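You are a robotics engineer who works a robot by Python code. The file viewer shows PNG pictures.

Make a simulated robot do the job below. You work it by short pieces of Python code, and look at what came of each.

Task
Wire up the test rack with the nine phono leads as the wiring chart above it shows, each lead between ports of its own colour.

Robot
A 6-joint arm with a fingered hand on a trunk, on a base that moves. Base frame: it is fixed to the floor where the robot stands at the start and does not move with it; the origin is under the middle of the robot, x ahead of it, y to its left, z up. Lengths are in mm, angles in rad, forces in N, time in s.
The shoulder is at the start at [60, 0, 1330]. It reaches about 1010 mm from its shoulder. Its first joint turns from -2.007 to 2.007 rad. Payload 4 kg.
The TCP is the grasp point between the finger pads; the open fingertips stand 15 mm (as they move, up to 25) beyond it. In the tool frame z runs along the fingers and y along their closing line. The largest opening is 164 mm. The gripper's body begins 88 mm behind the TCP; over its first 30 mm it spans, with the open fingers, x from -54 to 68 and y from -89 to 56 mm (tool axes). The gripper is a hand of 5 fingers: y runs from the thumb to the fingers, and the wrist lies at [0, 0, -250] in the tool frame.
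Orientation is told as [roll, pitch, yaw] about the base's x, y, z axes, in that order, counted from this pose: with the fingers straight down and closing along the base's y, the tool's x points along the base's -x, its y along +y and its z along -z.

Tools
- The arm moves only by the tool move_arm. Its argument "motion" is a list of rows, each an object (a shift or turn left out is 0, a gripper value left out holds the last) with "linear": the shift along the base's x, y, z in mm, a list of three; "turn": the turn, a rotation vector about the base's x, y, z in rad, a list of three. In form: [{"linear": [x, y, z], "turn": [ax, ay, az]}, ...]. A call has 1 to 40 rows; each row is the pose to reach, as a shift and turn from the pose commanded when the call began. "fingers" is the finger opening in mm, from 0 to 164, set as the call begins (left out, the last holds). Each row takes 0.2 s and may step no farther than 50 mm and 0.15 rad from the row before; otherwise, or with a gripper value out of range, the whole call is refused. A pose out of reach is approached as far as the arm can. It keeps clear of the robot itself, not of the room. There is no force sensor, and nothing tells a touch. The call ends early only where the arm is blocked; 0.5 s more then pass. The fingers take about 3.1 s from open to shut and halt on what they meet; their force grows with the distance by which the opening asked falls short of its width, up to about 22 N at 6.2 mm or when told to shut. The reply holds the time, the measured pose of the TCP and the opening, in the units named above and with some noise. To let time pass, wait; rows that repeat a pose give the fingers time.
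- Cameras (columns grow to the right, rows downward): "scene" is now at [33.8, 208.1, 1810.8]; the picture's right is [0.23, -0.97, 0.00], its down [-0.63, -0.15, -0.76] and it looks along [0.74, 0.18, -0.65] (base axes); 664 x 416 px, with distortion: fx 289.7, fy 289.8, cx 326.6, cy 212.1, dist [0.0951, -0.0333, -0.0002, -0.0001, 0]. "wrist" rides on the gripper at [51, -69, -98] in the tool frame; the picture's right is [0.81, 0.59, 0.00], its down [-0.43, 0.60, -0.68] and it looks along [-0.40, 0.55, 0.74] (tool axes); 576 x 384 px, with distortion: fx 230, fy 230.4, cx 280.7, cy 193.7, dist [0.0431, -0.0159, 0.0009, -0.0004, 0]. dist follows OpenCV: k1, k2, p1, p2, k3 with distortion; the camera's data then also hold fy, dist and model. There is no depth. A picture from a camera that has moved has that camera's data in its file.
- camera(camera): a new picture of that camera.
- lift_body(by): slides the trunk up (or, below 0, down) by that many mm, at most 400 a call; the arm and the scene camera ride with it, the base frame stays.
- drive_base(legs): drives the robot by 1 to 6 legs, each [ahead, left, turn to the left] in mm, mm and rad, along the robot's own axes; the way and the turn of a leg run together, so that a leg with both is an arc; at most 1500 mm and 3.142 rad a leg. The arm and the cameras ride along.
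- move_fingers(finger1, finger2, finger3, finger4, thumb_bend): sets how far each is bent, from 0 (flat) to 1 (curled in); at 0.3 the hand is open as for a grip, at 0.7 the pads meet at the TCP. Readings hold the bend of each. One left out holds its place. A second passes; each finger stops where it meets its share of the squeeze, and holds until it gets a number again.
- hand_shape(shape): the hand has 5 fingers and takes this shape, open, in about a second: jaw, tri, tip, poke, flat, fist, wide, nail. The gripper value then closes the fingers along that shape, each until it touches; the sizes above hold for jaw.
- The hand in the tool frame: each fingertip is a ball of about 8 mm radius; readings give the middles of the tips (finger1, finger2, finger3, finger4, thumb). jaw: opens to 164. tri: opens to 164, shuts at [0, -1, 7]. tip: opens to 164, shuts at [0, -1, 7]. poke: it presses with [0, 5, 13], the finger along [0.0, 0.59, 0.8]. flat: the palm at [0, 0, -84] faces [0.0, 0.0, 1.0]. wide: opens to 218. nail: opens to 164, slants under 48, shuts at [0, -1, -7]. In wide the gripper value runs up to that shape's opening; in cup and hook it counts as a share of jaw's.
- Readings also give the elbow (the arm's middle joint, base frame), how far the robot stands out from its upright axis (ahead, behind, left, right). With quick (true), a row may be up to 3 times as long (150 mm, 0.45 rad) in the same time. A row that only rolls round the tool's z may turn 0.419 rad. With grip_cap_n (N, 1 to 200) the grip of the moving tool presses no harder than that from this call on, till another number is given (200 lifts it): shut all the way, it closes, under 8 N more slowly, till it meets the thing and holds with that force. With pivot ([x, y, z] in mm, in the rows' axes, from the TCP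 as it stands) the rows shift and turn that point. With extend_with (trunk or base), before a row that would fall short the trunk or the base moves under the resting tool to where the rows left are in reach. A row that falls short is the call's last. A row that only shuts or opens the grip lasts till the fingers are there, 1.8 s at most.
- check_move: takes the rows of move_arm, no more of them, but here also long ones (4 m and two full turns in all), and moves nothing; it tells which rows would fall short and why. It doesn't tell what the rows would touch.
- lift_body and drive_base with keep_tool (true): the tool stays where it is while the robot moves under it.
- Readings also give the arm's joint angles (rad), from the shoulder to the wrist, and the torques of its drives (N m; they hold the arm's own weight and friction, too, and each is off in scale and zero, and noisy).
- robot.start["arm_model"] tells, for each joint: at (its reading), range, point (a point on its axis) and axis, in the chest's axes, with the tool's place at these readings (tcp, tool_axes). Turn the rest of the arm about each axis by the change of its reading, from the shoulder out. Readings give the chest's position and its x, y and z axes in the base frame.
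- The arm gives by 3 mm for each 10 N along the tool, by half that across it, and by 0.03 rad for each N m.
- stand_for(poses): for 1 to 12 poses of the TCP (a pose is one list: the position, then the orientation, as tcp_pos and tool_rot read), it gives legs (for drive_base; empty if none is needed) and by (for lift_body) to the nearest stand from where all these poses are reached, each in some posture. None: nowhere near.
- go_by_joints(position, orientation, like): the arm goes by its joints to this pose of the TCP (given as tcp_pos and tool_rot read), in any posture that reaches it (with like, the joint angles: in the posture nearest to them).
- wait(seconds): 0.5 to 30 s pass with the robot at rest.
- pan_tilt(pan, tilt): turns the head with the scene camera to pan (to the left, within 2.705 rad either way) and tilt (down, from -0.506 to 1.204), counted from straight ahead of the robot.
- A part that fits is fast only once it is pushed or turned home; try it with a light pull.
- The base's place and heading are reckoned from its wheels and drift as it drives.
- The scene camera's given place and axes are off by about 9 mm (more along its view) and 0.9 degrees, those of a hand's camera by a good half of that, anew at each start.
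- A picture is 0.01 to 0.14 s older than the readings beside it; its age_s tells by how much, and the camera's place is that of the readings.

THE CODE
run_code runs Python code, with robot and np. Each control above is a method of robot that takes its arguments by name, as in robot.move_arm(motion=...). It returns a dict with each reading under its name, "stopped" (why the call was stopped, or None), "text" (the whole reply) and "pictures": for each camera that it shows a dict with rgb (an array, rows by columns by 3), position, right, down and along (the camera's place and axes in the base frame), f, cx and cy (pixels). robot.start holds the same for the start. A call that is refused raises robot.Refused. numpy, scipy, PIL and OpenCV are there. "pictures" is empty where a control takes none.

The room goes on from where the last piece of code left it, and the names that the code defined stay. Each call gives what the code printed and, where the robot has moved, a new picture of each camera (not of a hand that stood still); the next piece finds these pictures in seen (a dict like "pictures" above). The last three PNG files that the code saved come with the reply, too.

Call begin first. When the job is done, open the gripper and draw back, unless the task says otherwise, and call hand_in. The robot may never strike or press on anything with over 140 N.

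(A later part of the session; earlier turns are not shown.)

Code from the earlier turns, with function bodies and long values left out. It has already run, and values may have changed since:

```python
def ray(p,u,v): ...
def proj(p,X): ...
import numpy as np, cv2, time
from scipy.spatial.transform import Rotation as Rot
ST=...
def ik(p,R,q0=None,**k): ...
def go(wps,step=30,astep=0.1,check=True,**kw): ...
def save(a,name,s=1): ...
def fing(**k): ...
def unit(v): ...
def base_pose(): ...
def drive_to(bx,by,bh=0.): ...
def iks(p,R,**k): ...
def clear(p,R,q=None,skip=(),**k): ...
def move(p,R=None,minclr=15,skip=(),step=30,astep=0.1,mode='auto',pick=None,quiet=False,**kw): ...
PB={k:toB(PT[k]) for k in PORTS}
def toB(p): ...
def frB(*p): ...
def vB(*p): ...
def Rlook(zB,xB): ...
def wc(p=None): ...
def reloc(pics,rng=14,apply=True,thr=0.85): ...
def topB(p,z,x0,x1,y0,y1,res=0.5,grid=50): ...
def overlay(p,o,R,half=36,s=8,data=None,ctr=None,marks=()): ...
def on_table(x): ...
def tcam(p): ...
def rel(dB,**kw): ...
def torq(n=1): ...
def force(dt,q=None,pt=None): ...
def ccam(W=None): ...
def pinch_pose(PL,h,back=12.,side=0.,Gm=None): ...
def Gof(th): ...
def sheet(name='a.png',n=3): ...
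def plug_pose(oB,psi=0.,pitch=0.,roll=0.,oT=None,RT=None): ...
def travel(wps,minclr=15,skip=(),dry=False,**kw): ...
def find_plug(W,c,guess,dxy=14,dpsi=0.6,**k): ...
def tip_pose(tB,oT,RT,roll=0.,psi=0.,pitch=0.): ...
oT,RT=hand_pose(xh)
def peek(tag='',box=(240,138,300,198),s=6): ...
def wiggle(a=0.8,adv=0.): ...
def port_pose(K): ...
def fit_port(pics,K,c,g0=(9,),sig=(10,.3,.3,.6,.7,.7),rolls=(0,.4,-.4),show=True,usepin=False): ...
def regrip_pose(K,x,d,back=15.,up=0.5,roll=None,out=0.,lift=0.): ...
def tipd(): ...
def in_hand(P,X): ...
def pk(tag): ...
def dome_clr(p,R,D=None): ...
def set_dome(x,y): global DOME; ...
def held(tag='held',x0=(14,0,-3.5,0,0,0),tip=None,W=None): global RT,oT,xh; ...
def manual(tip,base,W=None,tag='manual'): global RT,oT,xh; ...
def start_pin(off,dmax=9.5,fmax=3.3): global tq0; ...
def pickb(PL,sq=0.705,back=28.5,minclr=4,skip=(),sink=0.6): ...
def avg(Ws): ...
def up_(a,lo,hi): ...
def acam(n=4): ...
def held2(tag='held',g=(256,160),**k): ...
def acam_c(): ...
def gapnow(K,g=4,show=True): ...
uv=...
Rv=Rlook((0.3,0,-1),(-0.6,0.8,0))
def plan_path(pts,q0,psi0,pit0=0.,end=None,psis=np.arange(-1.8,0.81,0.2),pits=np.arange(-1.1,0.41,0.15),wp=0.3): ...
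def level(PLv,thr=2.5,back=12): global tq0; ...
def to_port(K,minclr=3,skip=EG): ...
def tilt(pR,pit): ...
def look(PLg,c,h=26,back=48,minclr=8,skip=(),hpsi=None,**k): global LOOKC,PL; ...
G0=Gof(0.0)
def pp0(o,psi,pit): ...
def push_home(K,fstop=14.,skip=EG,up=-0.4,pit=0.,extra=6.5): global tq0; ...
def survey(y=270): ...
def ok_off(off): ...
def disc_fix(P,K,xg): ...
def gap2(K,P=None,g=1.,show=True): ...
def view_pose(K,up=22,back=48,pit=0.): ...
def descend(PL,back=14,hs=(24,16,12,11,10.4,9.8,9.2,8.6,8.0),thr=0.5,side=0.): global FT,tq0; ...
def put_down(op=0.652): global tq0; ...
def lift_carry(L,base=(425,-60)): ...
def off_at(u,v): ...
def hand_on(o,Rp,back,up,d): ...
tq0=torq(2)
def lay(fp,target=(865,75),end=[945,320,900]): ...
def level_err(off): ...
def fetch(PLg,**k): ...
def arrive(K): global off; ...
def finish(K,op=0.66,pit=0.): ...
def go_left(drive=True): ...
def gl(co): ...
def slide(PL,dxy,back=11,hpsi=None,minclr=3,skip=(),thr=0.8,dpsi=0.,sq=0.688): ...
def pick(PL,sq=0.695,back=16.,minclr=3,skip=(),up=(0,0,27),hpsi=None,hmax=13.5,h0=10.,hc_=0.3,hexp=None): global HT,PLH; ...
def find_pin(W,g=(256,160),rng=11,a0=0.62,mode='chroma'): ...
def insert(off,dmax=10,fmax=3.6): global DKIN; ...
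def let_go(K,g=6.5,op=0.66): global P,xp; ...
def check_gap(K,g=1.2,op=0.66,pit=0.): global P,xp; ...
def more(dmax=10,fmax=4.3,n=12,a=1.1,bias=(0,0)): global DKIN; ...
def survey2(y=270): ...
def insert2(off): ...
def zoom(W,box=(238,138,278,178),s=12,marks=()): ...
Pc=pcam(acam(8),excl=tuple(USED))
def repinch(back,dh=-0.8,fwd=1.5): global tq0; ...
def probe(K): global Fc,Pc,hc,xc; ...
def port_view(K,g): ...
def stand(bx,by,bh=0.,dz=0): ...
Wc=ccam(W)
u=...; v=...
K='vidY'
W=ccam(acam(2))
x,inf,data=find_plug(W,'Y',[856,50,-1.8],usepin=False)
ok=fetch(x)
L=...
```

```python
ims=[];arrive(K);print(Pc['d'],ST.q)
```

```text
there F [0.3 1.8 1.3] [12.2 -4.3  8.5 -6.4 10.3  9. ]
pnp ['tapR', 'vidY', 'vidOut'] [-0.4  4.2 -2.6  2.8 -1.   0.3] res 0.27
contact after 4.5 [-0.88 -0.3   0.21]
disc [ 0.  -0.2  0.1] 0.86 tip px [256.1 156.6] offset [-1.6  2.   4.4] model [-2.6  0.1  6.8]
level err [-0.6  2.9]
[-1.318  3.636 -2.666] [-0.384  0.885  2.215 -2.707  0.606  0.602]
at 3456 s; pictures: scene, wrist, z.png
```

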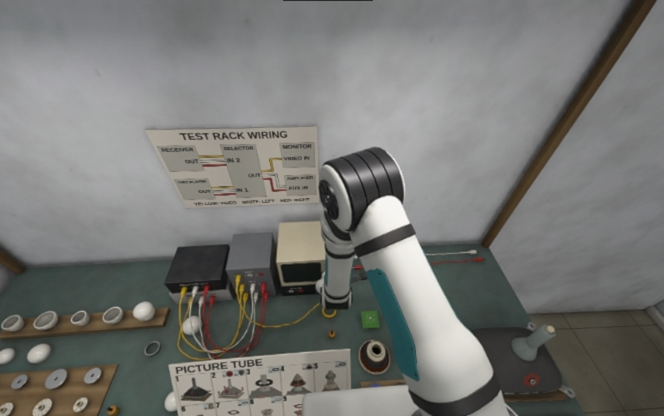

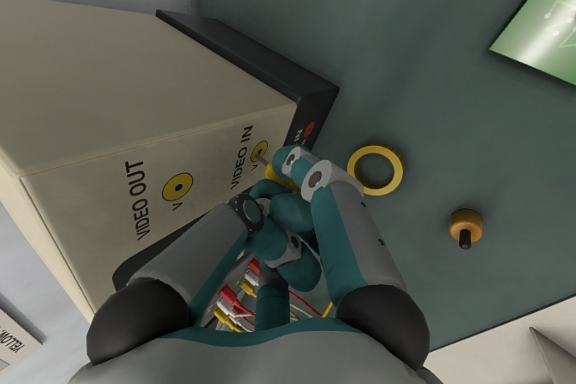

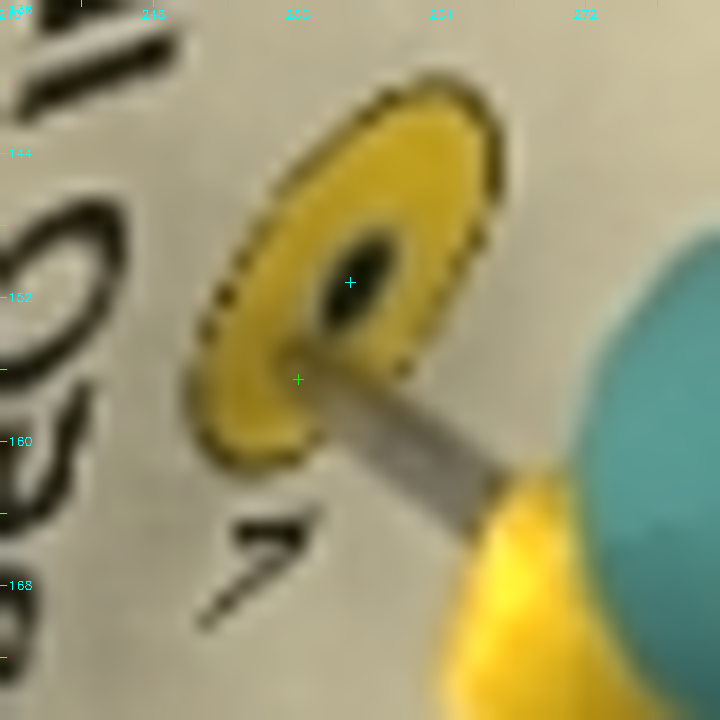

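```python
ims=[];off=off_at(256.4,156.2);insert2(off)
```

```text
offset [-1.6  1.8  4.2]
2.0 F [-0.5 -0.4  0.3] [12.2 -4.3  8.5 -6.7 10.   8.9]
5.0 F [-0.7 -0.   0.3] [12.7 -3.8  9.  -6.   9.8  9.6]
7.5 F [-2.2 -0.2  0.7] [13.  -2.8  9.5 -5.8 11.7  9.2]
-0.4:[-0.1 -0.  -0. ] 0.8:[ 0.1  0.  -0.1] 2.0:[-0.5 -0.4  0.3] 3.0:[-1.1  0.   0.2] 4.0:[-1.6  0.3  0.5] 5.0:[-0.7 -0.   0.3] 6.0:[-1.8 -0.1  0.3] 7.0:[-3.1 -0.6  1.1] 7.5:[-2.2 -0.2  0.7] 8.0:[-1.9 -0.2  0.5] 9.0:[-1.2 -0.5 -0.9] 10.0:[-2.4 -0.   0.7]
10.0 F [-2.4 -0.   0.7] [13.  -2.8  9.5 -6.  11.6  8. ]
d kin [ 0.   4.1 -4.6]
at 3486 s; pictures: scene, wrist, a.png
```

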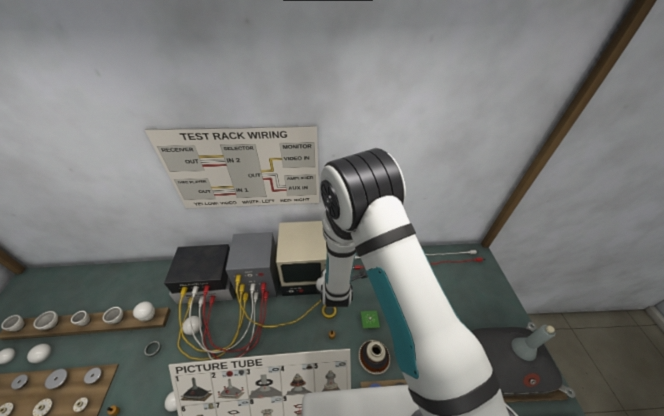

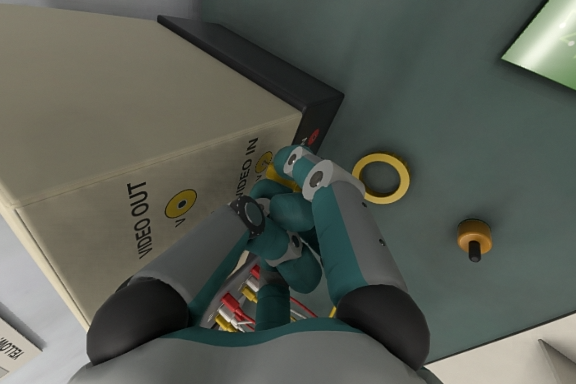

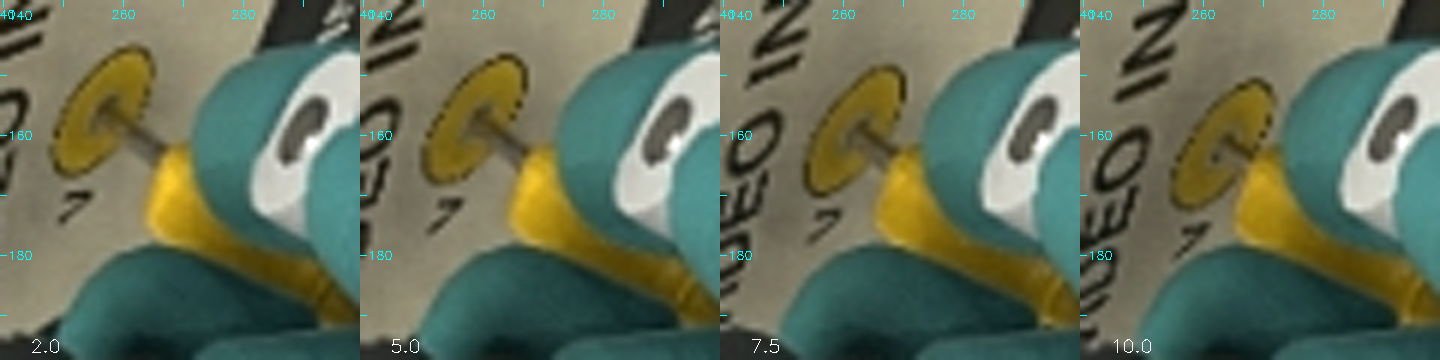

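```python
ims=[];finish(K)
```

```text
open F [-0.5 -0.   0.6] [ 14.9  -5.3   6.1 -10.1  12.9   7.2]
pnp ['tapR', 'vidOut'] [ 0.2  4.5 -3.4  1.4 -0.   0.3] res 0.03
gap vidY [ 7.13 -0.01 -0.   -0.07  0.1   0.02] inl 55 / 66 rim [-0.2  0.4  8. ] 59 ports 2 along ray 0.1 d [ 0.2  4.8 -3.9]
shut F [-2.2  0.2  0.5] [ 8.9 -3.2  7.8 -5.4  8.9  8.4]
1.5:[-1.4  0.2 -1.1] 3.0:[-2.9  0.1 -0.6] 4.5:[-1.5  0.6  0.2] 6.0:[-5.   1.1 -0.4] 7.5:[-4.5  0.6  1.1] 9.0:[-5.8  0.7 -1.6] 10.5:[-5.5  0.3 -1.3] 12.0:[-6.6  0.7 -1.9] 13.5:[-7.3  0.1 -1.2] 14.5:[-9.2  1.8  1.4] tipd 18.2 lat [ 0.8 -1.2]
end F [-9.2  1.8  1.4] [10.2 -2.7  7.  -4.9  7.5  6.6]
pnp ['tapR', 'vidOut'] [-0.5  4.2 -1.9  1.  -0.1  0.3] res 0.03
gap vidY [1.84 0.   0.01 0.18 0.23 0.14] inl 48 / 53 rim [-0.3  0.5  7.9] 40 ports 2 along ray 0.8 d [-0.1  4.9 -2.9]
['disR', 'disW', 'disY', 'in1R', 'in1W', 'in1Y', 'in2R', 'in2W', 'in2Y', 'outY', 'recR', 'recW', 'recY', 'vidY']
at 3528 s; pictures: scene, wrist, a.png
```

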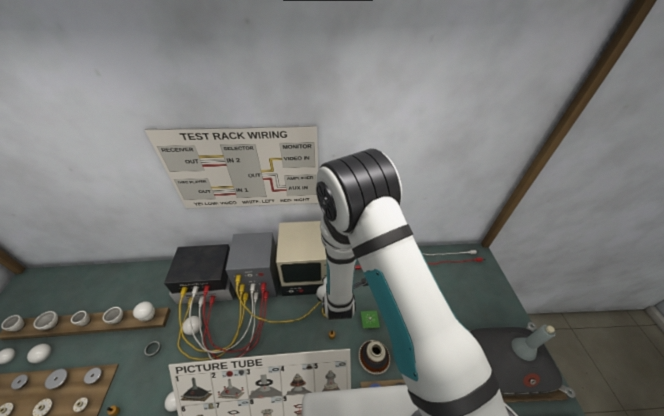

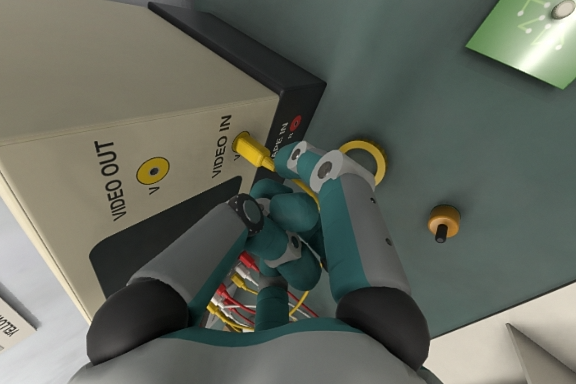

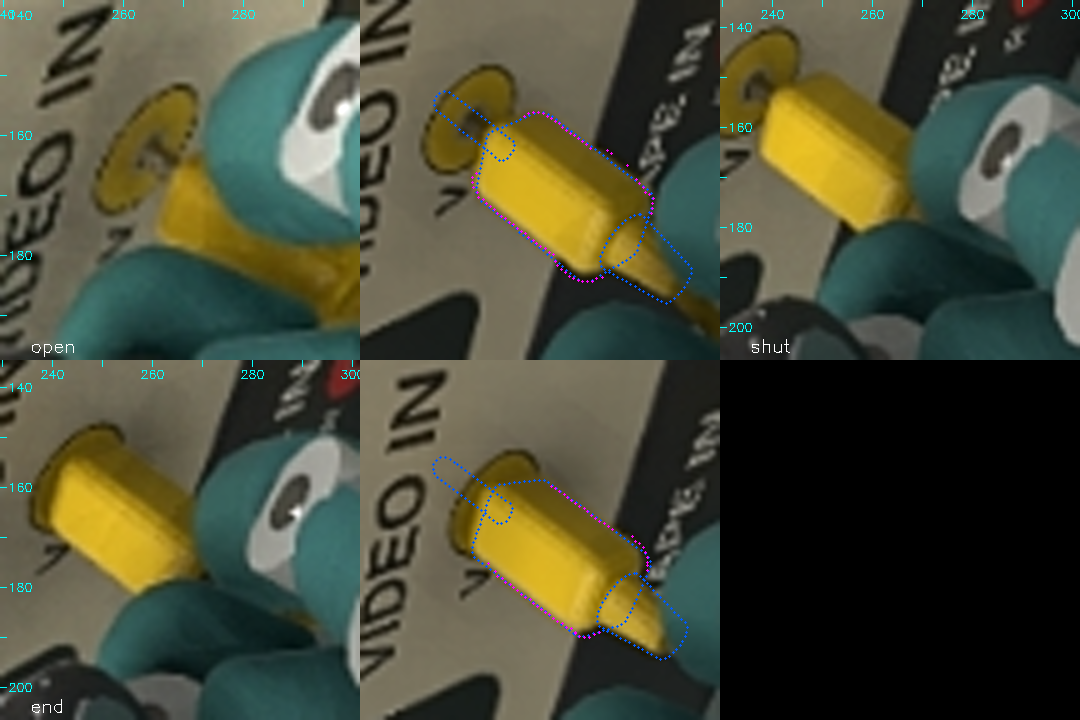

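```python
ims=[];push_home(K,extra=8.5);check_gap(K);sheet()
```

```text
shut F [-3.2  1.3  2.8] [ 8.4 -2.6  7.6 -6.5  7.8  8.2]
1.5:[-2.4  1.2  2. ] 3.0:[-4.5  2.9  2.2] 4.5:[-5.3  2.   2.2] 6.0:[-5.5  1.3  1.9] 7.5:[-5.   0.3 -0.4] 9.0:[-6.7 -1.  -4.6] 10.5:[-10.3   0.5  -2. ] tipd 19.7 lat [ 1.3 -0.1]
end F [-10.3   0.5  -2. ] [ 8.2 -3.1  6.1 -7.4  8.8  7.2]
pnp ['tapR', 'vidOut'] [ 0.8  4.1 -2.6  1.4 -0.3  0.3] res 0.04
gap vidY [ 1.96 -0.    0.    0.19  0.22  0.18] inl 49 / 55 rim [-0.3  0.6  7.9] 41 ports 2 along ray 0.2 d [ 0.9  4.5 -3.3]
at 3558 s; pictures: scene, wrist, a.png
```

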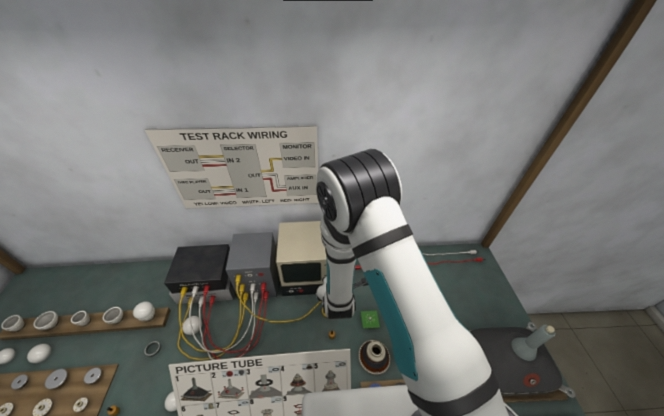

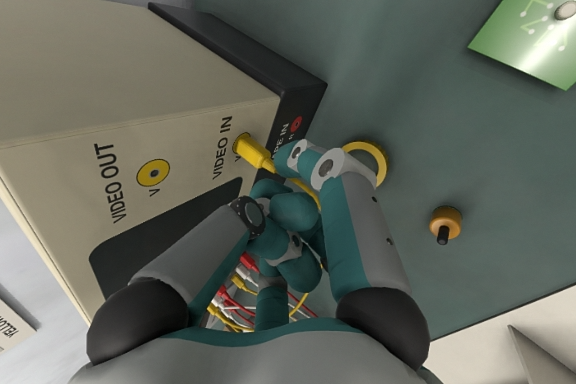

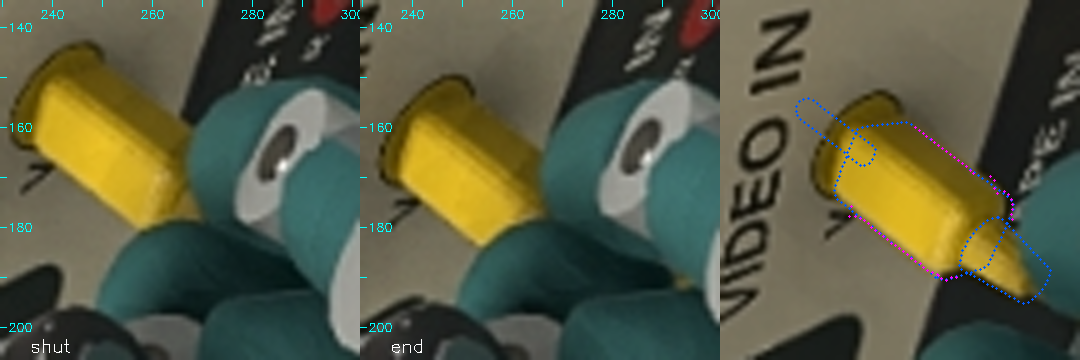

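```python
Tc_=tcam(acam(1))
def cam_pose(C,tg,roll,px=(288,110)):
    """tool pose with the wrist camera at C (bench) and target tg at pixel px"""
    o,d=ray(Tc_,*px);d=unit(d);w=unit(frB(tg)-frB(C))
    R1=Rot.align_vectors([w],[d])[0].as_matrix();R=Rot.from_rotvec(w*roll).as_matrix()@R1
    return frB(C)-R@o,R
def best_cam(C,tg,pxs=((288,110),(200,100),(380,100),(150,130),(430,130)),n=24,skip=()):
    out=[]
    for px in pxs:
        for r in np.arange(n)*2*np.pi/n:
            p,R=cam_pose(C,tg,r,px);c=clear(p,R,None,skip=skip) if False else None
            q,e=ik(p,R)
            if e>0.5:continue
            c=clear(p,R,q,skip=skip);out.append((c[0],px,r,c,q))
    out.sort(key=lambda t:-t[0]);return out
ims=[];rel([-10,0,30]);rel([-25,0,60])
for C in [(986,-135,900),(984,-120,960),(984,-60,1040)]:
    o=best_cam(C,PB['vidY'],n=16)
    print(C,[(t[1],round(t[2],2),t[3],t[4].round(2)) for t in o[:3]])
```

```text
(986, -135, 900) [((430, 130), np.float64(3.93), (-23.2, 'mon', 0), array([ 0.03,  1.52,  0.93, -2.52, -1.19,  1.83])), ((380, 100), np.float64(3.93), (-23.5, 'mon', 0), array([ 0.07,  1.46,  1.04, -2.31, -1.16,  1.55])), ((430, 130), np.float64(3.53), (-34.4, 'mon', 0), array([ 0.01,  1.3 ,  1.26, -2.39, -0.84,  1.42]))]
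(984, -120, 960) [((380, 100), np.float64(5.89), (13.7, 'mon', 9), array([0.26, 1.42, 1.45, 1.07, 1.33, 0.12])), ((380, 100), np.float64(5.5), (6.7, 'mon', 9), array([ 0.23,  1.48,  1.25,  0.87,  1.37, -0.05])), ((380, 100), np.float64(5.11), (3.9, 'mon', 11), array([ 0.18,  1.51,  1.08,  0.7 ,  1.39, -0.24]))]
(984, -60, 1040) [((430, 130), np.float64(5.5), (25.3, 'mon', 0), array([0.12, 0.95, 1.93, 1.13, 0.93, 0.54])), ((200, 100), np.float64(2.75), (23.7, 'mon', 4), array([-0.36,  0.77,  2.19, -1.95,  0.34, -1.46])), ((200, 100), np.float64(3.14), (23.6, 'mon', 4), array([-0.45,  0.8 ,  2.07, -1.14,  0.42, -1.83]))]
at 3560 s; pictures: scene, wrist
```

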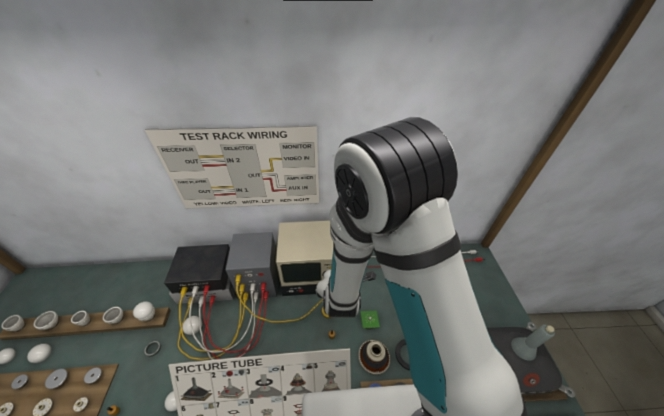

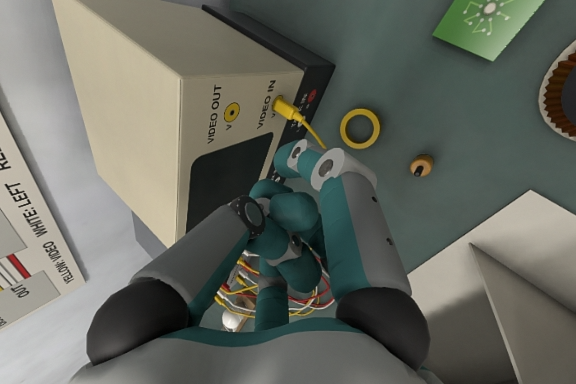

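```python
p,R=cam_pose((984,-135,968),PB['vidY'],5.89,(380,100));print(toB(p))
rel([-30,0,110])
move(p+vB(-10,-60,190),R,minclr=25)
move(p,R,minclr=12,step=15)
W=acam(8);Wc=ccam(W);uv=proj(Wc,frB(PB['vidY']))[0];print(uv,toB(Wc['position']))
u,v=uv.astype(int);save(zoom(W,(u-36,v-36,u+36,v+36),12),'z.png')
```

```text
[923.692 -73.384 854.957]
plan: err 41.8 maxstep 0.19 qend [-0.474  0.126  2.566 -2.187  0.359  0.1  ]
Traceback (most recent call last):
  File "code292", line 2, in <module>
    rel([-30,0,110])
    ~~~^^^^^^^^^^^^^
RuntimeError: plan fails
at 3560 s; pictures: none, as the robot has not moved
```

```python
print(toB(ST.cmdp),ST.q)
rel([0,0,40])
move(p+vB(-10,-60,170),R,minclr=20)
move(p,R,minclr=12,step=15)
W=acam(8);Wc=ccam(W);uv=proj(Wc,frB(PB['vidY']))[0];print(uv,toB(Wc['position']))
u,v=uv.astype(int);save(zoom(W,(u-36,v-36,u+36,v+36),12),'z.png')
```

```text
[907.975 -42.904 978.314] [-0.438  0.581  2.473 -2.641  0.586  0.565]
Traceback (most recent call last):
  File "code293", line 3, in <module>
    move(p+vB(-10,-60,170),R,minclr=20)
    ~~~~^^^^^^^^^^^^^^^^^^^^^^^^^^^^^^^
RuntimeError: unreachable
at 3561 s; pictures: scene, wrist
```

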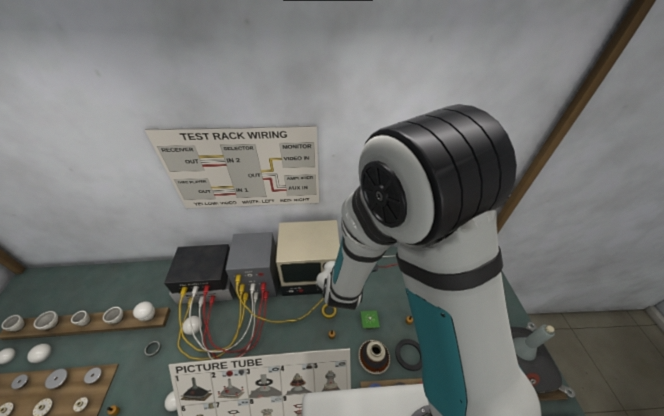

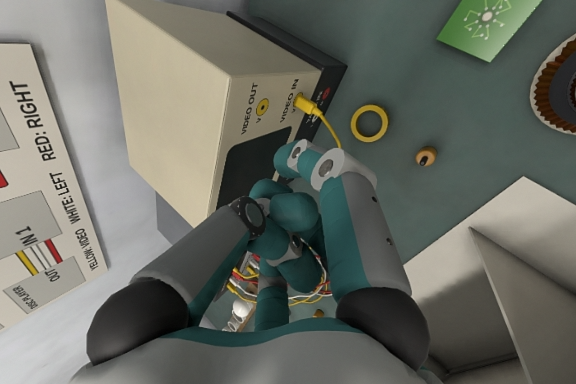

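```python
oc=np.array(Tc_['position'])
def cam_pp(C,psi,pit):
    _,R=plug_pose([0,0,0],psi,pit);return frB(C)-R@oc,R
def px_of(p,R,X): return proj(Tc_,R.T@(frB(X)-p))[0]
for C in [(984,-135,968),(984,-125,985)]:
  for psi in (0.8,1.1,1.4):
    for pit in (0,-0.25,-0.5):
        p,R=cam_pp(C,psi,pit);s=[q for q in iks(p,R) if q[4]>0]
        print(C,psi,pit,px_of(p,R,PB['vidY']).round(),toB(p).round(),[(q.round(2),clear(p,R,q)) for q in s])
```

```text
(984, -135, 968) 0.8 0 [252. 123.] [948. -39. 869.] [(array([-0.05,  0.96,  2.16,  2.38,  0.65,  0.65]), (20.5, 'mon', 15))]
(984, -135, 968) 0.8 -0.25 [195. 108.] [930. -58. 861.] [(array([-0.1 ,  0.9 ,  2.14,  2.27,  0.34,  0.82]), (31.8, 'mon', 6))]
(984, -135, 968) 0.8 -0.5 [124.  98.] [911. -77. 860.] [(array([-0.15,  0.87,  2.09,  1.1 ,  0.11,  2.04]), (32.8, 'mon', 4))]
(984, -135, 968) 1.1 0 [242.  65.] [921. -54. 869.] [(array([0.07, 0.97, 2.13, 1.93, 0.65, 0.7 ]), (36.3, 'mon', 4))]
(984, -135, 968) 1.1 -0.25 [170.  43.] [910. -77. 861.] [(array([0.  , 0.9 , 2.13, 1.82, 0.38, 0.88]), (36.2, 'mon', 4))]
(984, -135, 968) 1.1 -0.5 [75. 22.] [ 898. -101.  860.] [(array([-0.07,  0.87,  2.11,  1.07,  0.16,  1.7 ]), (36.1, 'mon', 4))]
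(984, -135, 968) 1.4 0 [242. -10.] [900. -76. 869.] [(array([0.16, 0.98, 2.05, 1.46, 0.67, 0.8 ]), (40.0, 'mon', 4))]
(984, -135, 968) 1.4 -0.25 [154. -46.] [ 896. -102.  861.] [(array([0.09, 0.91, 2.09, 1.35, 0.42, 0.97]), (39.8, 'mon', 4))]
(984, -135, 968) 1.4 -0.5 [ 34. -85.] [ 891. -128.  860.] [(array([0.01, 0.87, 2.1 , 0.85, 0.22, 1.54]), (39.7, 'mon', 4))]
(984, -125, 985) 0.8 0 [283. 113.] [948. -29. 886.] [(array([-0.08,  0.91,  2.18,  2.39,  0.63,  0.68]), (20.5, 'mon', 15))]
(984, -125, 985) 0.8 -0.25 [226.  94.] [930. -48. 878.] [(array([-0.12,  0.85,  2.16,  2.24,  0.32,  0.88]), (23.2, 'mon', 4))]
(984, -125, 985) 0.8 -0.5 [159.  79.] [911. -67. 877.] [(array([-0.17,  0.82,  2.11,  0.9 ,  0.12,  2.27]), (23.1, 'mon', 4))]
(984, -125, 985) 1.1 0 [277.  63.] [921. -44. 886.] [(array([0.04, 0.92, 2.16, 1.93, 0.64, 0.73]), (26.8, 'mon', 4))]
(984, -125, 985) 1.1 -0.25 [210.  39.] [910. -67. 878.] [(array([-0.03,  0.85,  2.16,  1.78,  0.37,  0.95]), (26.7, 'mon', 4))]
(984, -125, 985) 1.1 -0.5 [125.  15.] [898. -91. 877.] [(array([-0.1 ,  0.82,  2.13,  0.94,  0.17,  1.86]), (26.6, 'mon', 4))]
(984, -125, 985) 1.4 0 [282.   1.] [900. -66. 886.] [(array([0.13, 0.93, 2.09, 1.46, 0.67, 0.83]), (30.4, 'mon', 4))]
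(984, -125, 985) 1.4 -0.25 [203. -33.] [896. -92. 878.] [(array([0.06, 0.86, 2.12, 1.33, 0.42, 1.03]), (30.3, 'mon', 4))]
(984, -125, 985) 1.4 -0.5 [100. -73.] [ 891. -118.  877.] [(array([-0.02,  0.82,  2.12,  0.78,  0.23,  1.64]), (30.2, 'mon', 4))]
at 3561 s; pictures: none, as the robot has not moved
```

```python
move(frB(930,-120,1080),Rlook((0.0,0,-1),(-0.6,0.8,0)),minclr=20)
p,R=cam_pp((985,-145,988),1.1,0)
move(*plug_pose([950,-130,1030],1.5,-0.2),minclr=20)
move(p+vB(-5,-25,70),R,minclr=20)
move(p,R,minclr=12,step=15)
W=acam(8);Wc=ccam(W);uv=proj(Wc,frB(PB['vidY']))[0];print(uv,toB(Wc['position']))
u,v=uv.astype(int);save(zoom(W,(u-26,v-36,u+46,v+36),12),'z.png')
```

```text
move [ 930. -120. 1080.] {'err': 0.0, 'step': 0.2, 'clr': (69.0, 'mon', 14), 'q': array([-0.1  ,  0.365,  2.083,  0.002,  0.694, -0.532])}
move [ 949.3 -140.  1043.2] {'err': 0.0, 'step': 0.08, 'clr': (73.4, 'mon', 15), 'q': array([0.186, 0.535, 2.031, 0.703, 0.76 , 1.532])}
move [917.5 -89.2 959.2] {'err': 0.0, 'step': 0.22, 'clr': (51.7, 'mon', 15), 'q': array([0.162, 0.698, 2.258, 1.649, 0.627, 0.931])}
move [922.5 -64.2 889.2] {'err': 0.0, 'step': 0.05, 'clr': (42.1, 'mon', 11), 'q': array([0.094, 0.911, 2.156, 1.868, 0.639, 0.743])}
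[253.094  67.986] [ 985. -145.  988.]
at 3575 s; pictures: scene, wrist, z.png
```

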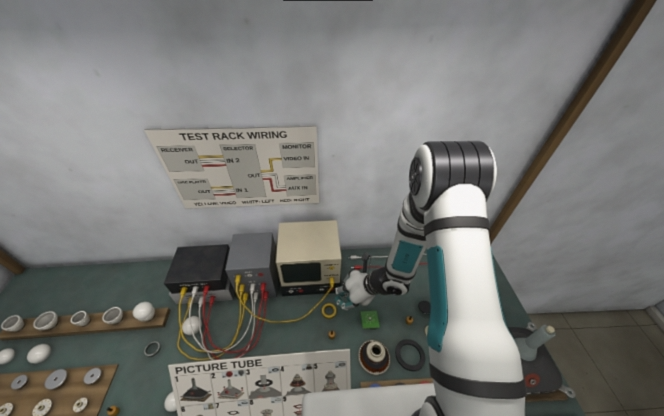

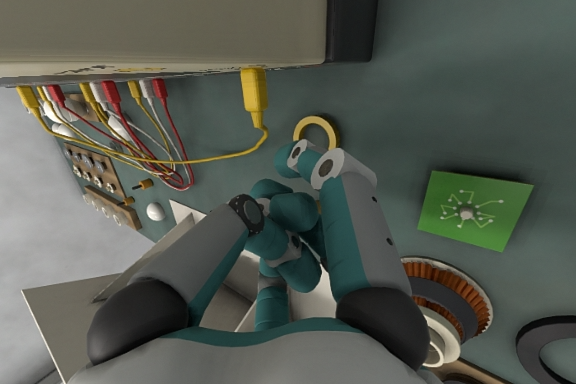

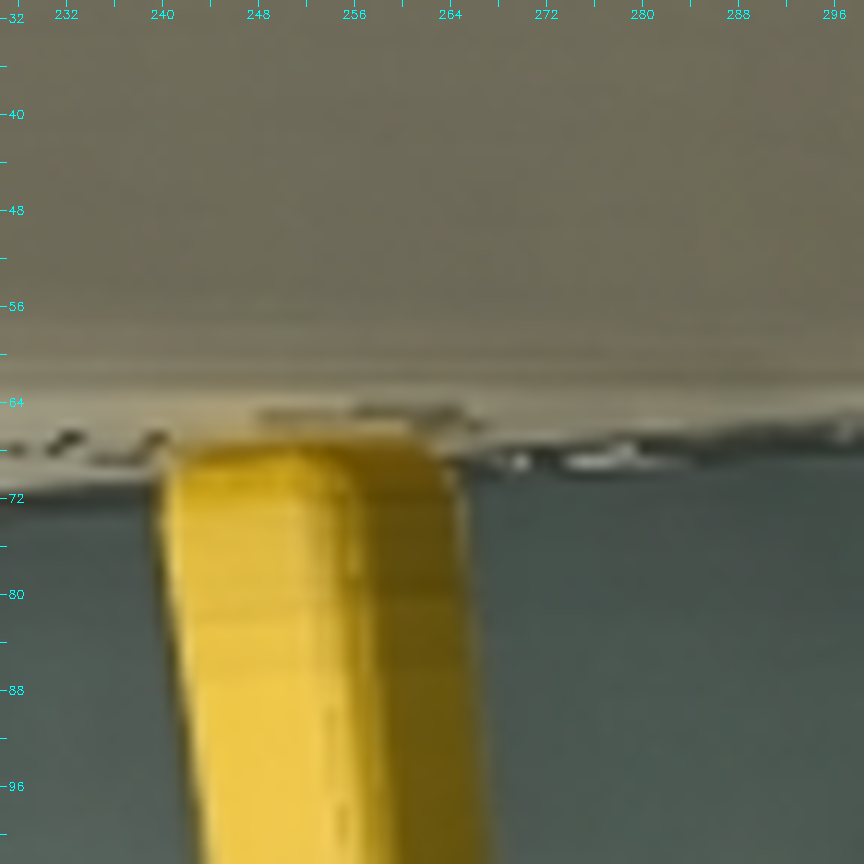

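```python
Z=[]
for dx in (3,3):
    rel([dx,0,0]);W=acam(8);Wc=ccam(W);uv=proj(Wc,frB(PB['vidY']))[0];u,v=uv.astype(int);Z.append(zoom(W,(u-24,v-16,u+24,v+16),14))
save(np.vstack(Z),'z.png')
```

```text
at 3576 s; pictures: scene, wrist, z.png
```

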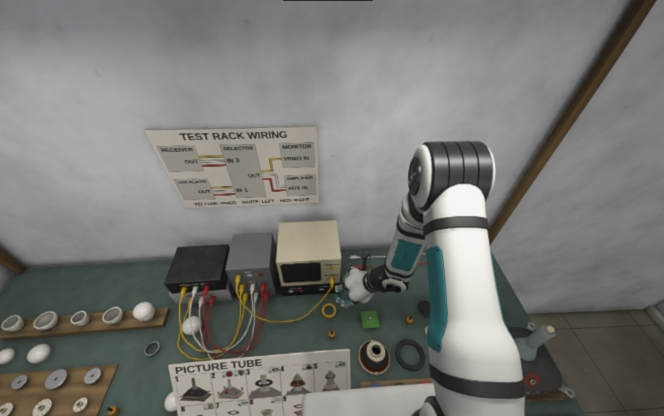

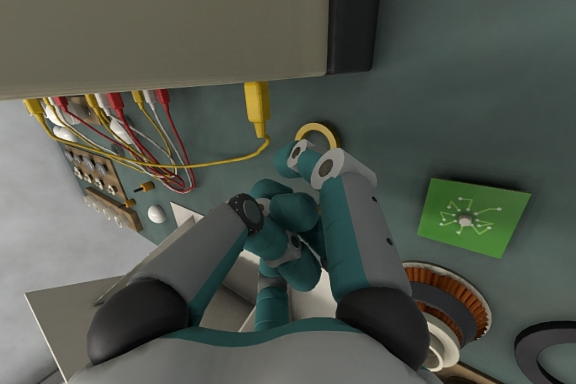

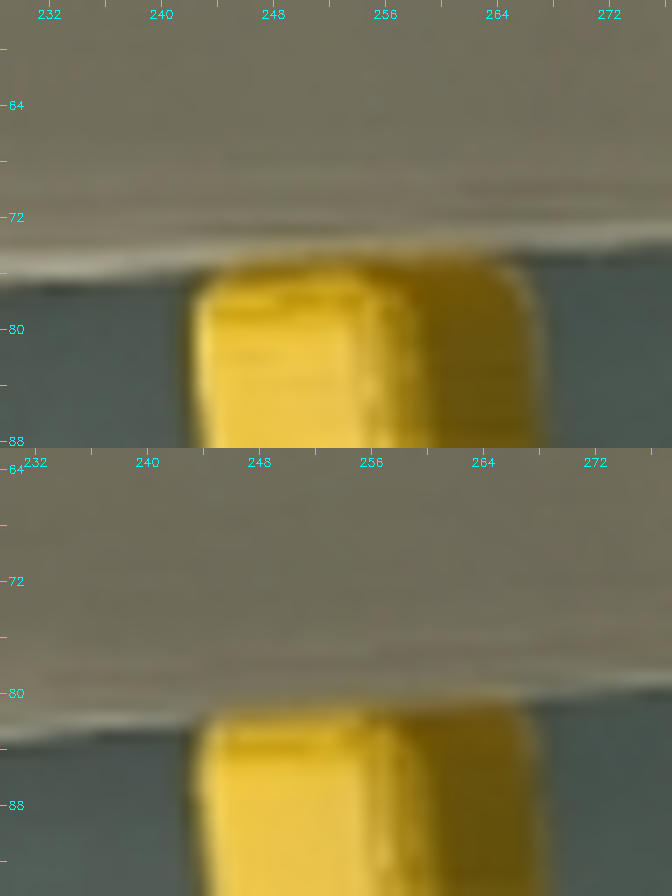

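```python
rel([-12,-25,70]);rel([0,-30,60])
def chk(nm,p,R,skip=('table',)):
    s=iks(p,R);print(nm,[(q.round(2),clear(p,R,q,skip=skip)) for q in s])
print(Gof(np.radians(45)).round(2),Gof(np.radians(38)).round(2))
def cpose(c,hpsi,h,Gm=None): return pinch_pose([c[0],c[1],hpsi],h,0,Gm=Gm)
for hp in (1.1,1.25):chk('R tilt %.2f'%hp,*cpose((1094,-149),hp,10))
chk('R vert',*cpose((1094,-146),-1.57,9,G0))
for th_ in (25,38,45,55):
  for hp in (0.,0.3,0.6):
    chk('W rake %d %.1f'%(th_,hp),*cpose((1166,-142),hp,10,Gof(np.radians(th_))))
```

```text
[[-0.42 -0.81 -0.42]
 [-0.57  0.59 -0.57]
 [ 0.71  0.   -0.71]] [[-0.46 -0.81 -0.36]
 [-0.64  0.59 -0.5 ]
 [ 0.62  0.   -0.79]]
R tilt 1.10 [(array([0.22, 1.38, 1.34, 1.29, 0.67, 1.31]), (24.4, 'wall', 4)), (array([ 0.22,  1.38,  1.34, -1.85, -0.67, -1.83]), (24.4, 'wall', 4))]
R tilt 1.25 [(array([0.23, 1.42, 1.24, 1.11, 0.75, 1.36]), (13.7, 'wall', 4)), (array([ 0.23,  1.42,  1.24, -2.04, -0.75, -1.78]), (13.7, 'wall', 4))]
R vert [(array([-0.02,  1.35,  1.2 ,  0.  ,  0.59, -0.91]), (19.5, 'mon', 0))]
W rake 25 0.0 [(array([-0.04,  1.34,  1.3 , -0.33,  0.07, -2.13]), (6.5, 'wall', 10)), (array([-0.04,  1.34,  1.3 ,  2.8 , -0.07,  1.01]), (6.5, 'wall', 10))]
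W rake 25 0.3 [(array([0.01, 1.35, 1.28, 0.96, 0.15, 2.54]), (-2.0, 'wall', 4)), (array([ 0.01,  1.35,  1.28, -2.19, -0.15, -0.6 ]), (-2.0, 'wall', 4))]
W rake 25 0.6 [(array([0.06, 1.38, 1.21, 0.94, 0.32, 2.25]), (-22.0, 'wall', 4)), (array([ 0.06,  1.38,  1.21, -2.2 , -0.32, -0.89]), (-22.0, 'wall', 4))]
W rake 38 0.0 [(array([-0.04,  1.35,  1.44,  0.11, -0.31, -2.58]), (11.0, 'mon', 0))]
W rake 38 0.3 [(array([ 0.04,  1.35,  1.42, -0.66, -0.33, -2.14]), (13.8, 'wall', 15)), (array([0.04, 1.35, 1.42, 2.48, 0.33, 1.  ]), (13.8, 'wall', 15))]
W rake 38 0.6 [(array([0.11, 1.39, 1.32, 1.81, 0.42, 1.35]), (-5.2, 'wall', 4)), (array([ 0.12,  1.39,  1.32, -1.33, -0.42, -1.79]), (-5.2, 'wall', 4))]
W rake 45 0.0 [(array([-0.05,  1.37,  1.48,  0.09, -0.5 , -2.55]), (11.0, 'mon', 0))]
W rake 45 0.3 [(array([ 0.06,  1.38,  1.45, -0.52, -0.5 , -2.3 ]), (13.8, 'wall', 15)), (array([0.06, 1.38, 1.45, 2.62, 0.5 , 0.84]), (13.8, 'wall', 15))]
W rake 45 0.6 [(array([0.14, 1.42, 1.34, 2.02, 0.55, 1.12]), (5.4, 'wall', 4)), (array([ 0.14,  1.42,  1.34, -1.12, -0.55, -2.02]), (5.4, 'wall', 4))]
W rake 55 0.0 [(array([-0.05,  1.44,  1.5 ,  0.07, -0.75, -2.53]), (11.0, 'mon', 0))]
W rake 55 0.3 [(array([ 0.08,  1.45,  1.46, -0.45, -0.75, -2.39]), (13.7, 'wall', 15)), (array([0.08, 1.45, 1.46, 2.7 , 0.75, 0.75]), (13.7, 'wall', 15))]
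W rake 55 0.6 [(array([0.18, 1.48, 1.34, 2.16, 0.75, 0.95]), (8.7, 'wall', 15)), (array([ 0.18,  1.48,  1.34, -0.99, -0.75, -2.19]), (8.7, 'wall', 15))]
at 3579 s; pictures: scene, wrist
```

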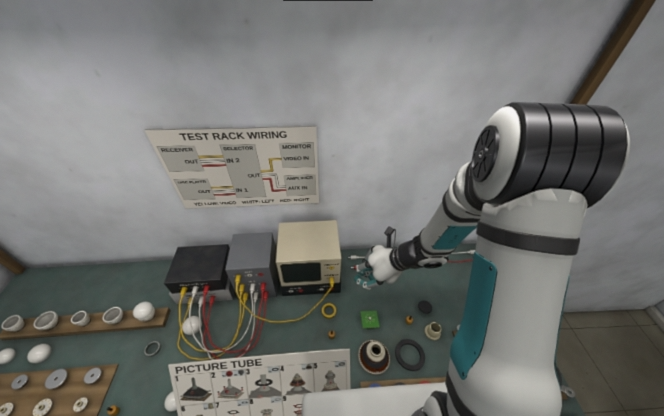

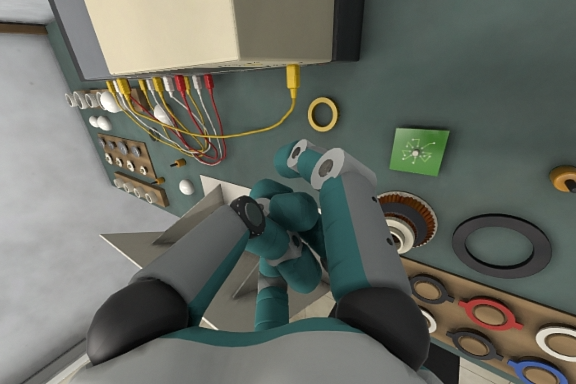

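```python
ims=[];G45=Gof(np.radians(45))
fing(finger1=0.688,finger3=0.688);fing(finger1=0.688,finger3=0.688)
travel([cpose((1030,-190),0.9,260,G45),cpose((1090,-165),0.45,110,G45),cpose((1085,-150),0.4,60,G45)],minclr=12)
W=ccam(acam(4))
for c,g in (('R',[1094,-133,1.57]),('W',[1143,-124,1.57])):
    try:
        x,inf,data=find_plug(W,c,g,usepin=False);print(c,x.round(1),inf);ims.append(overlay(W,*on_table(x),half=30,s=6,data=data))
    except Exception as e:print(c,e)
save(topB(W,764,1040,1220,-260,-60,0.25,20),'b.png');sheet()
```

```text
22 rows {'err': 0.1, 'step': 0.13, 'clr': (42.7, 'mon', 8), 'q': array([0.12 , 1.179, 1.811, 2.542, 0.657, 0.749])}
R [1094.  -143.     1.6] {'n': 36, 'inl': 29, 'med': 0.19, 'pin': 0, 'po': np.float64(0.0), 's': 0.52}
W [1143.2 -132.8    1.6] {'n': 67, 'inl': 67, 'med': 0.07, 'pin': 0, 'po': np.float64(0.0), 's': 0.66}
at 3585 s; pictures: scene, wrist, b.png, a.png
```

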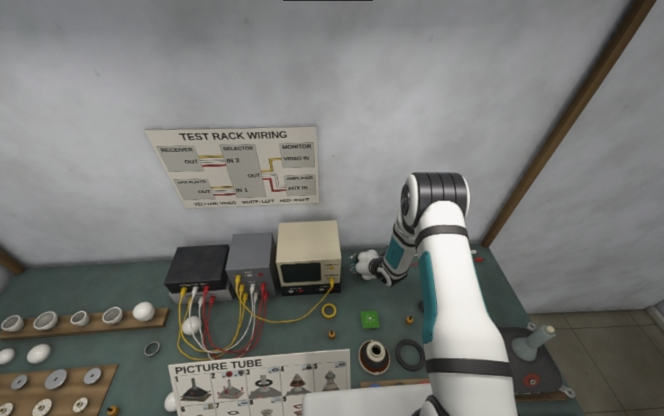

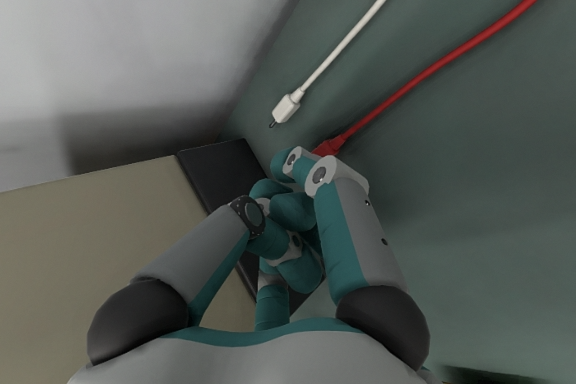

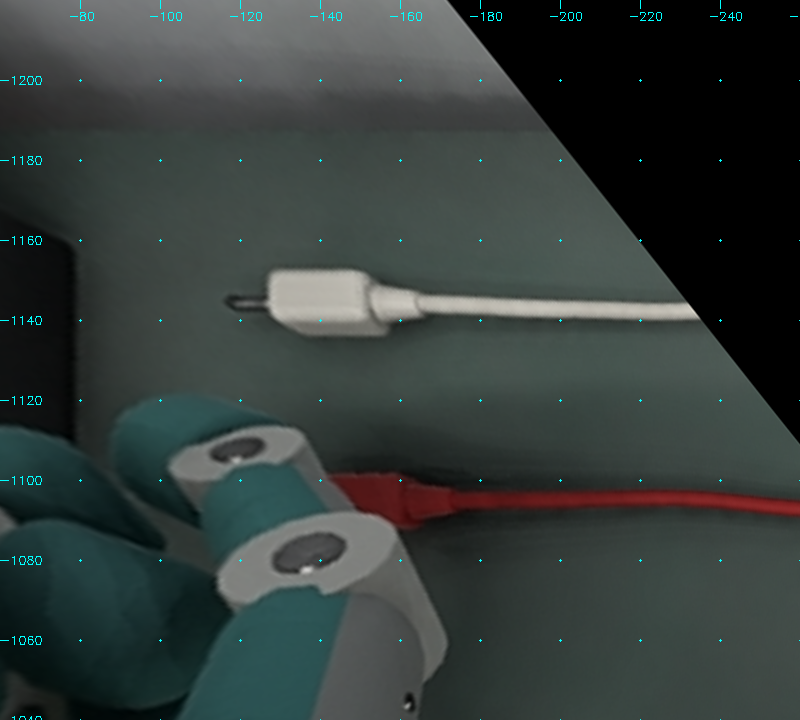

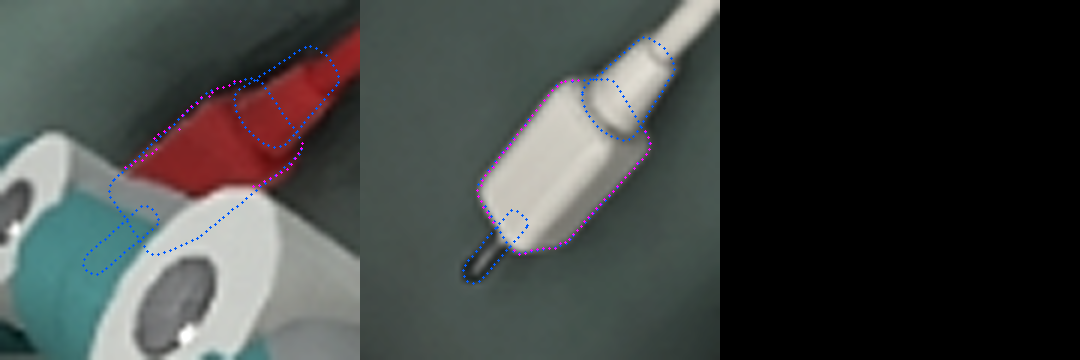

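```python
ims=[];GM=G45
def rake(c,hp,path,lift=2.0):
    move(*cpose(c,hp,40,GM),minclr=5,skip=('table',),step=10,quiet=True)
    hh=descend([c[0],c[1],hp],0,hs=(30,22,18,16,14.5,13,12,11,10,9,8,7),thr=0.8);pk('down')
    go([cpose(c,hp,hh+lift,GM)])
    for x,y,a in path:
        go([cpose((x,y),a,hh+lift,GM)],step=4);torq();pk('%d'%x)
        if np.abs(force(ST.tq-tq0)).max()>5: print('force!');break
    return hh
hh=rake((1121,-160),0.35,[(1095,-163,0.33),(1060,-170,0.3),(1020,-178,0.3)])
rel([8,2,1]);rel([0,0,45],step=10);sheet(n=4)
```

```text
touch at 13 [-0.1 -0.8  3. ]
down F [-0.7 -0.2  3.1] [10.8 -3.7  7.8 -7.  10.5  7.7]
1095 F [-0.4 -1.3  2.7] [10.8 -3.7  7.8 -8.9  9.6  7. ]
1060 F [ 2.4  0.3 -1.5] [10.8 -3.7  7.8 -2.4  8.5  5.6]
1020 F [ 3.5  0.1 -2.5] [11.7 -3.2  6.3 -6.8  9.9  5.9]
at 3606 s; pictures: scene, wrist, a.png
```

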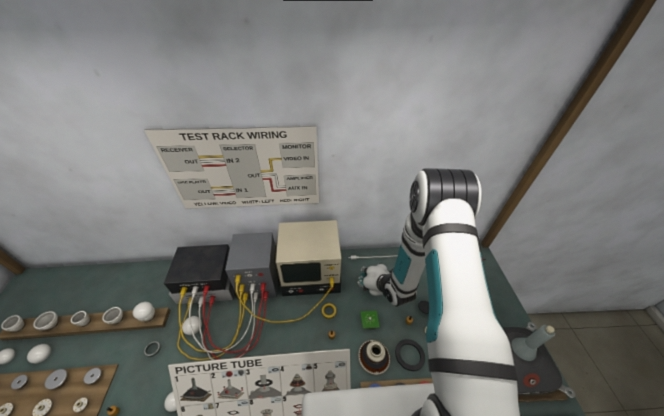

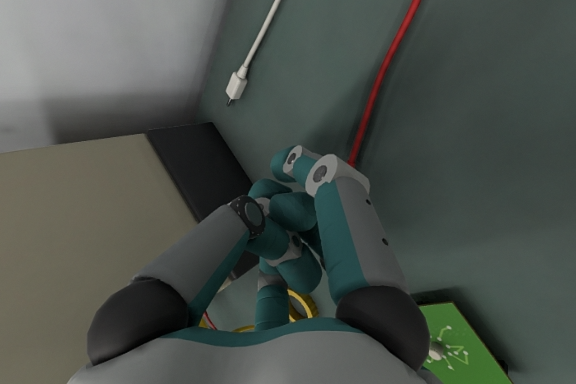

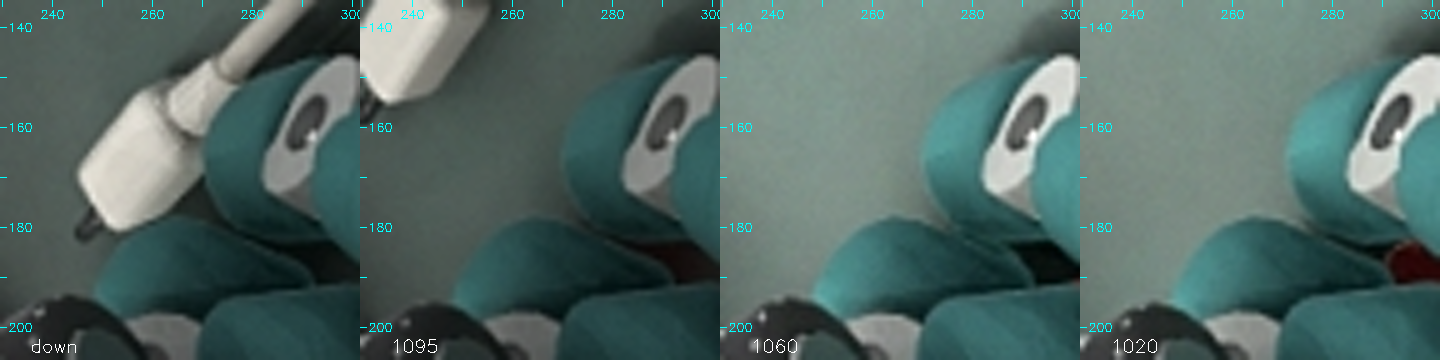

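```python
ims=[]
move(*cpose((1150,-155),0.35,70,GM),minclr=8,step=15)
hh=rake((1168,-151),0.35,[(1140,-156,0.33),(1110,-162,0.3),(1082,-168,0.3)])
rel([8,2,1]);rel([0,0,45],step=10);sheet(n=4)
move(*pinch_pose([1030,-150,1.3],130,60),minclr=12)
W=ccam(acam(3));save(topB(W,764,940,1180,-360,-60,0.3,20),'b.png')
```

```text
move [1148.7 -155.5  837.8] {'err': 0.0, 'step': 0.05, 'clr': (28.9, 'wall', 15), 'q': array([0.102, 1.207, 1.631, 2.494, 0.524, 0.886])}
touch at 13 [ 0.4 -0.2  1.5]
down F [ 0.5 -0.6  2. ] [12.3 -4.5  7.5 -6.4  9.7  7. ]
1140 F [ 1.7 -1.   0.5] [12.3 -4.5  7.5 -7.9 10.5  7. ]
1110 F [ 2.2 -0.2 -1.1] [12.3 -4.5  7.5 -6.7  9.   6.9]
1082 F [ 3.3  0.  -2.6] [12.3 -4.5  7.5 -7.   9.7  7.1]
Traceback (most recent call last):
  File "code300", line 5, in <module>
    move(*pinch_pose([1030,-150,1.3],130,60),minclr=12)
    ~~~~^^^^^^^^^^^^^^^^^^^^^^^^^^^^^^^^^^^^^^^^^^^^^^^
RuntimeError: refused {'err': 0.0, 'step': 0.17, 'clr': (-6.8, 'tube', 3), 'q': array([0.375, 1.029, 1.69 , 1.024, 0.802, 1.231])}
at 3629 s; pictures: scene, wrist, a.png
```

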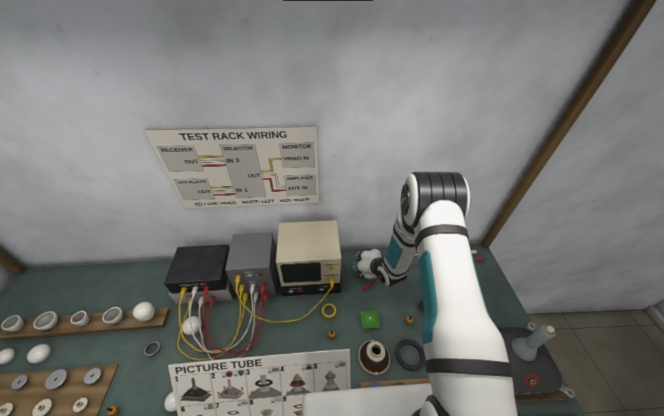

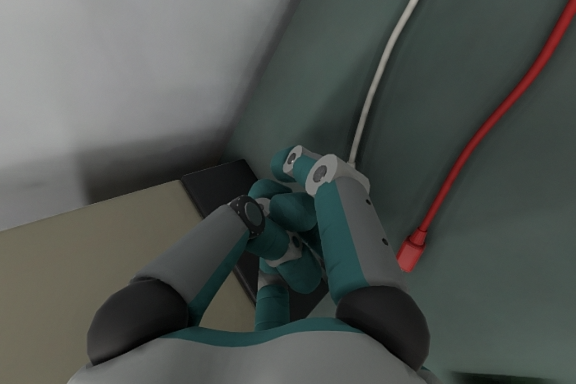

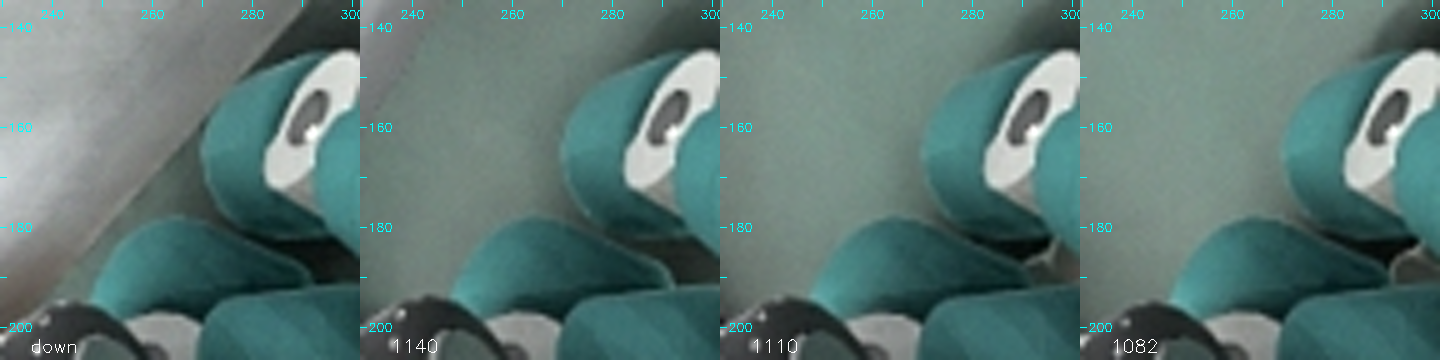

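```python
travel([cpose((1070,-175),0.8,120,G45),pinch_pose([1045,-140,1.55],130,55)],minclr=10)
W=ccam(acam(3));save(topB(W,764,940,1180,-360,-60,0.3,20),'b.png')
```

```text
24 rows {'err': 0.0, 'step': 0.12, 'clr': (16.0, 'tube', 3), 'q': array([0.322, 1.128, 1.447, 0.803, 0.963, 1.304])}
at 3635 s; pictures: scene, wrist, b.png
```

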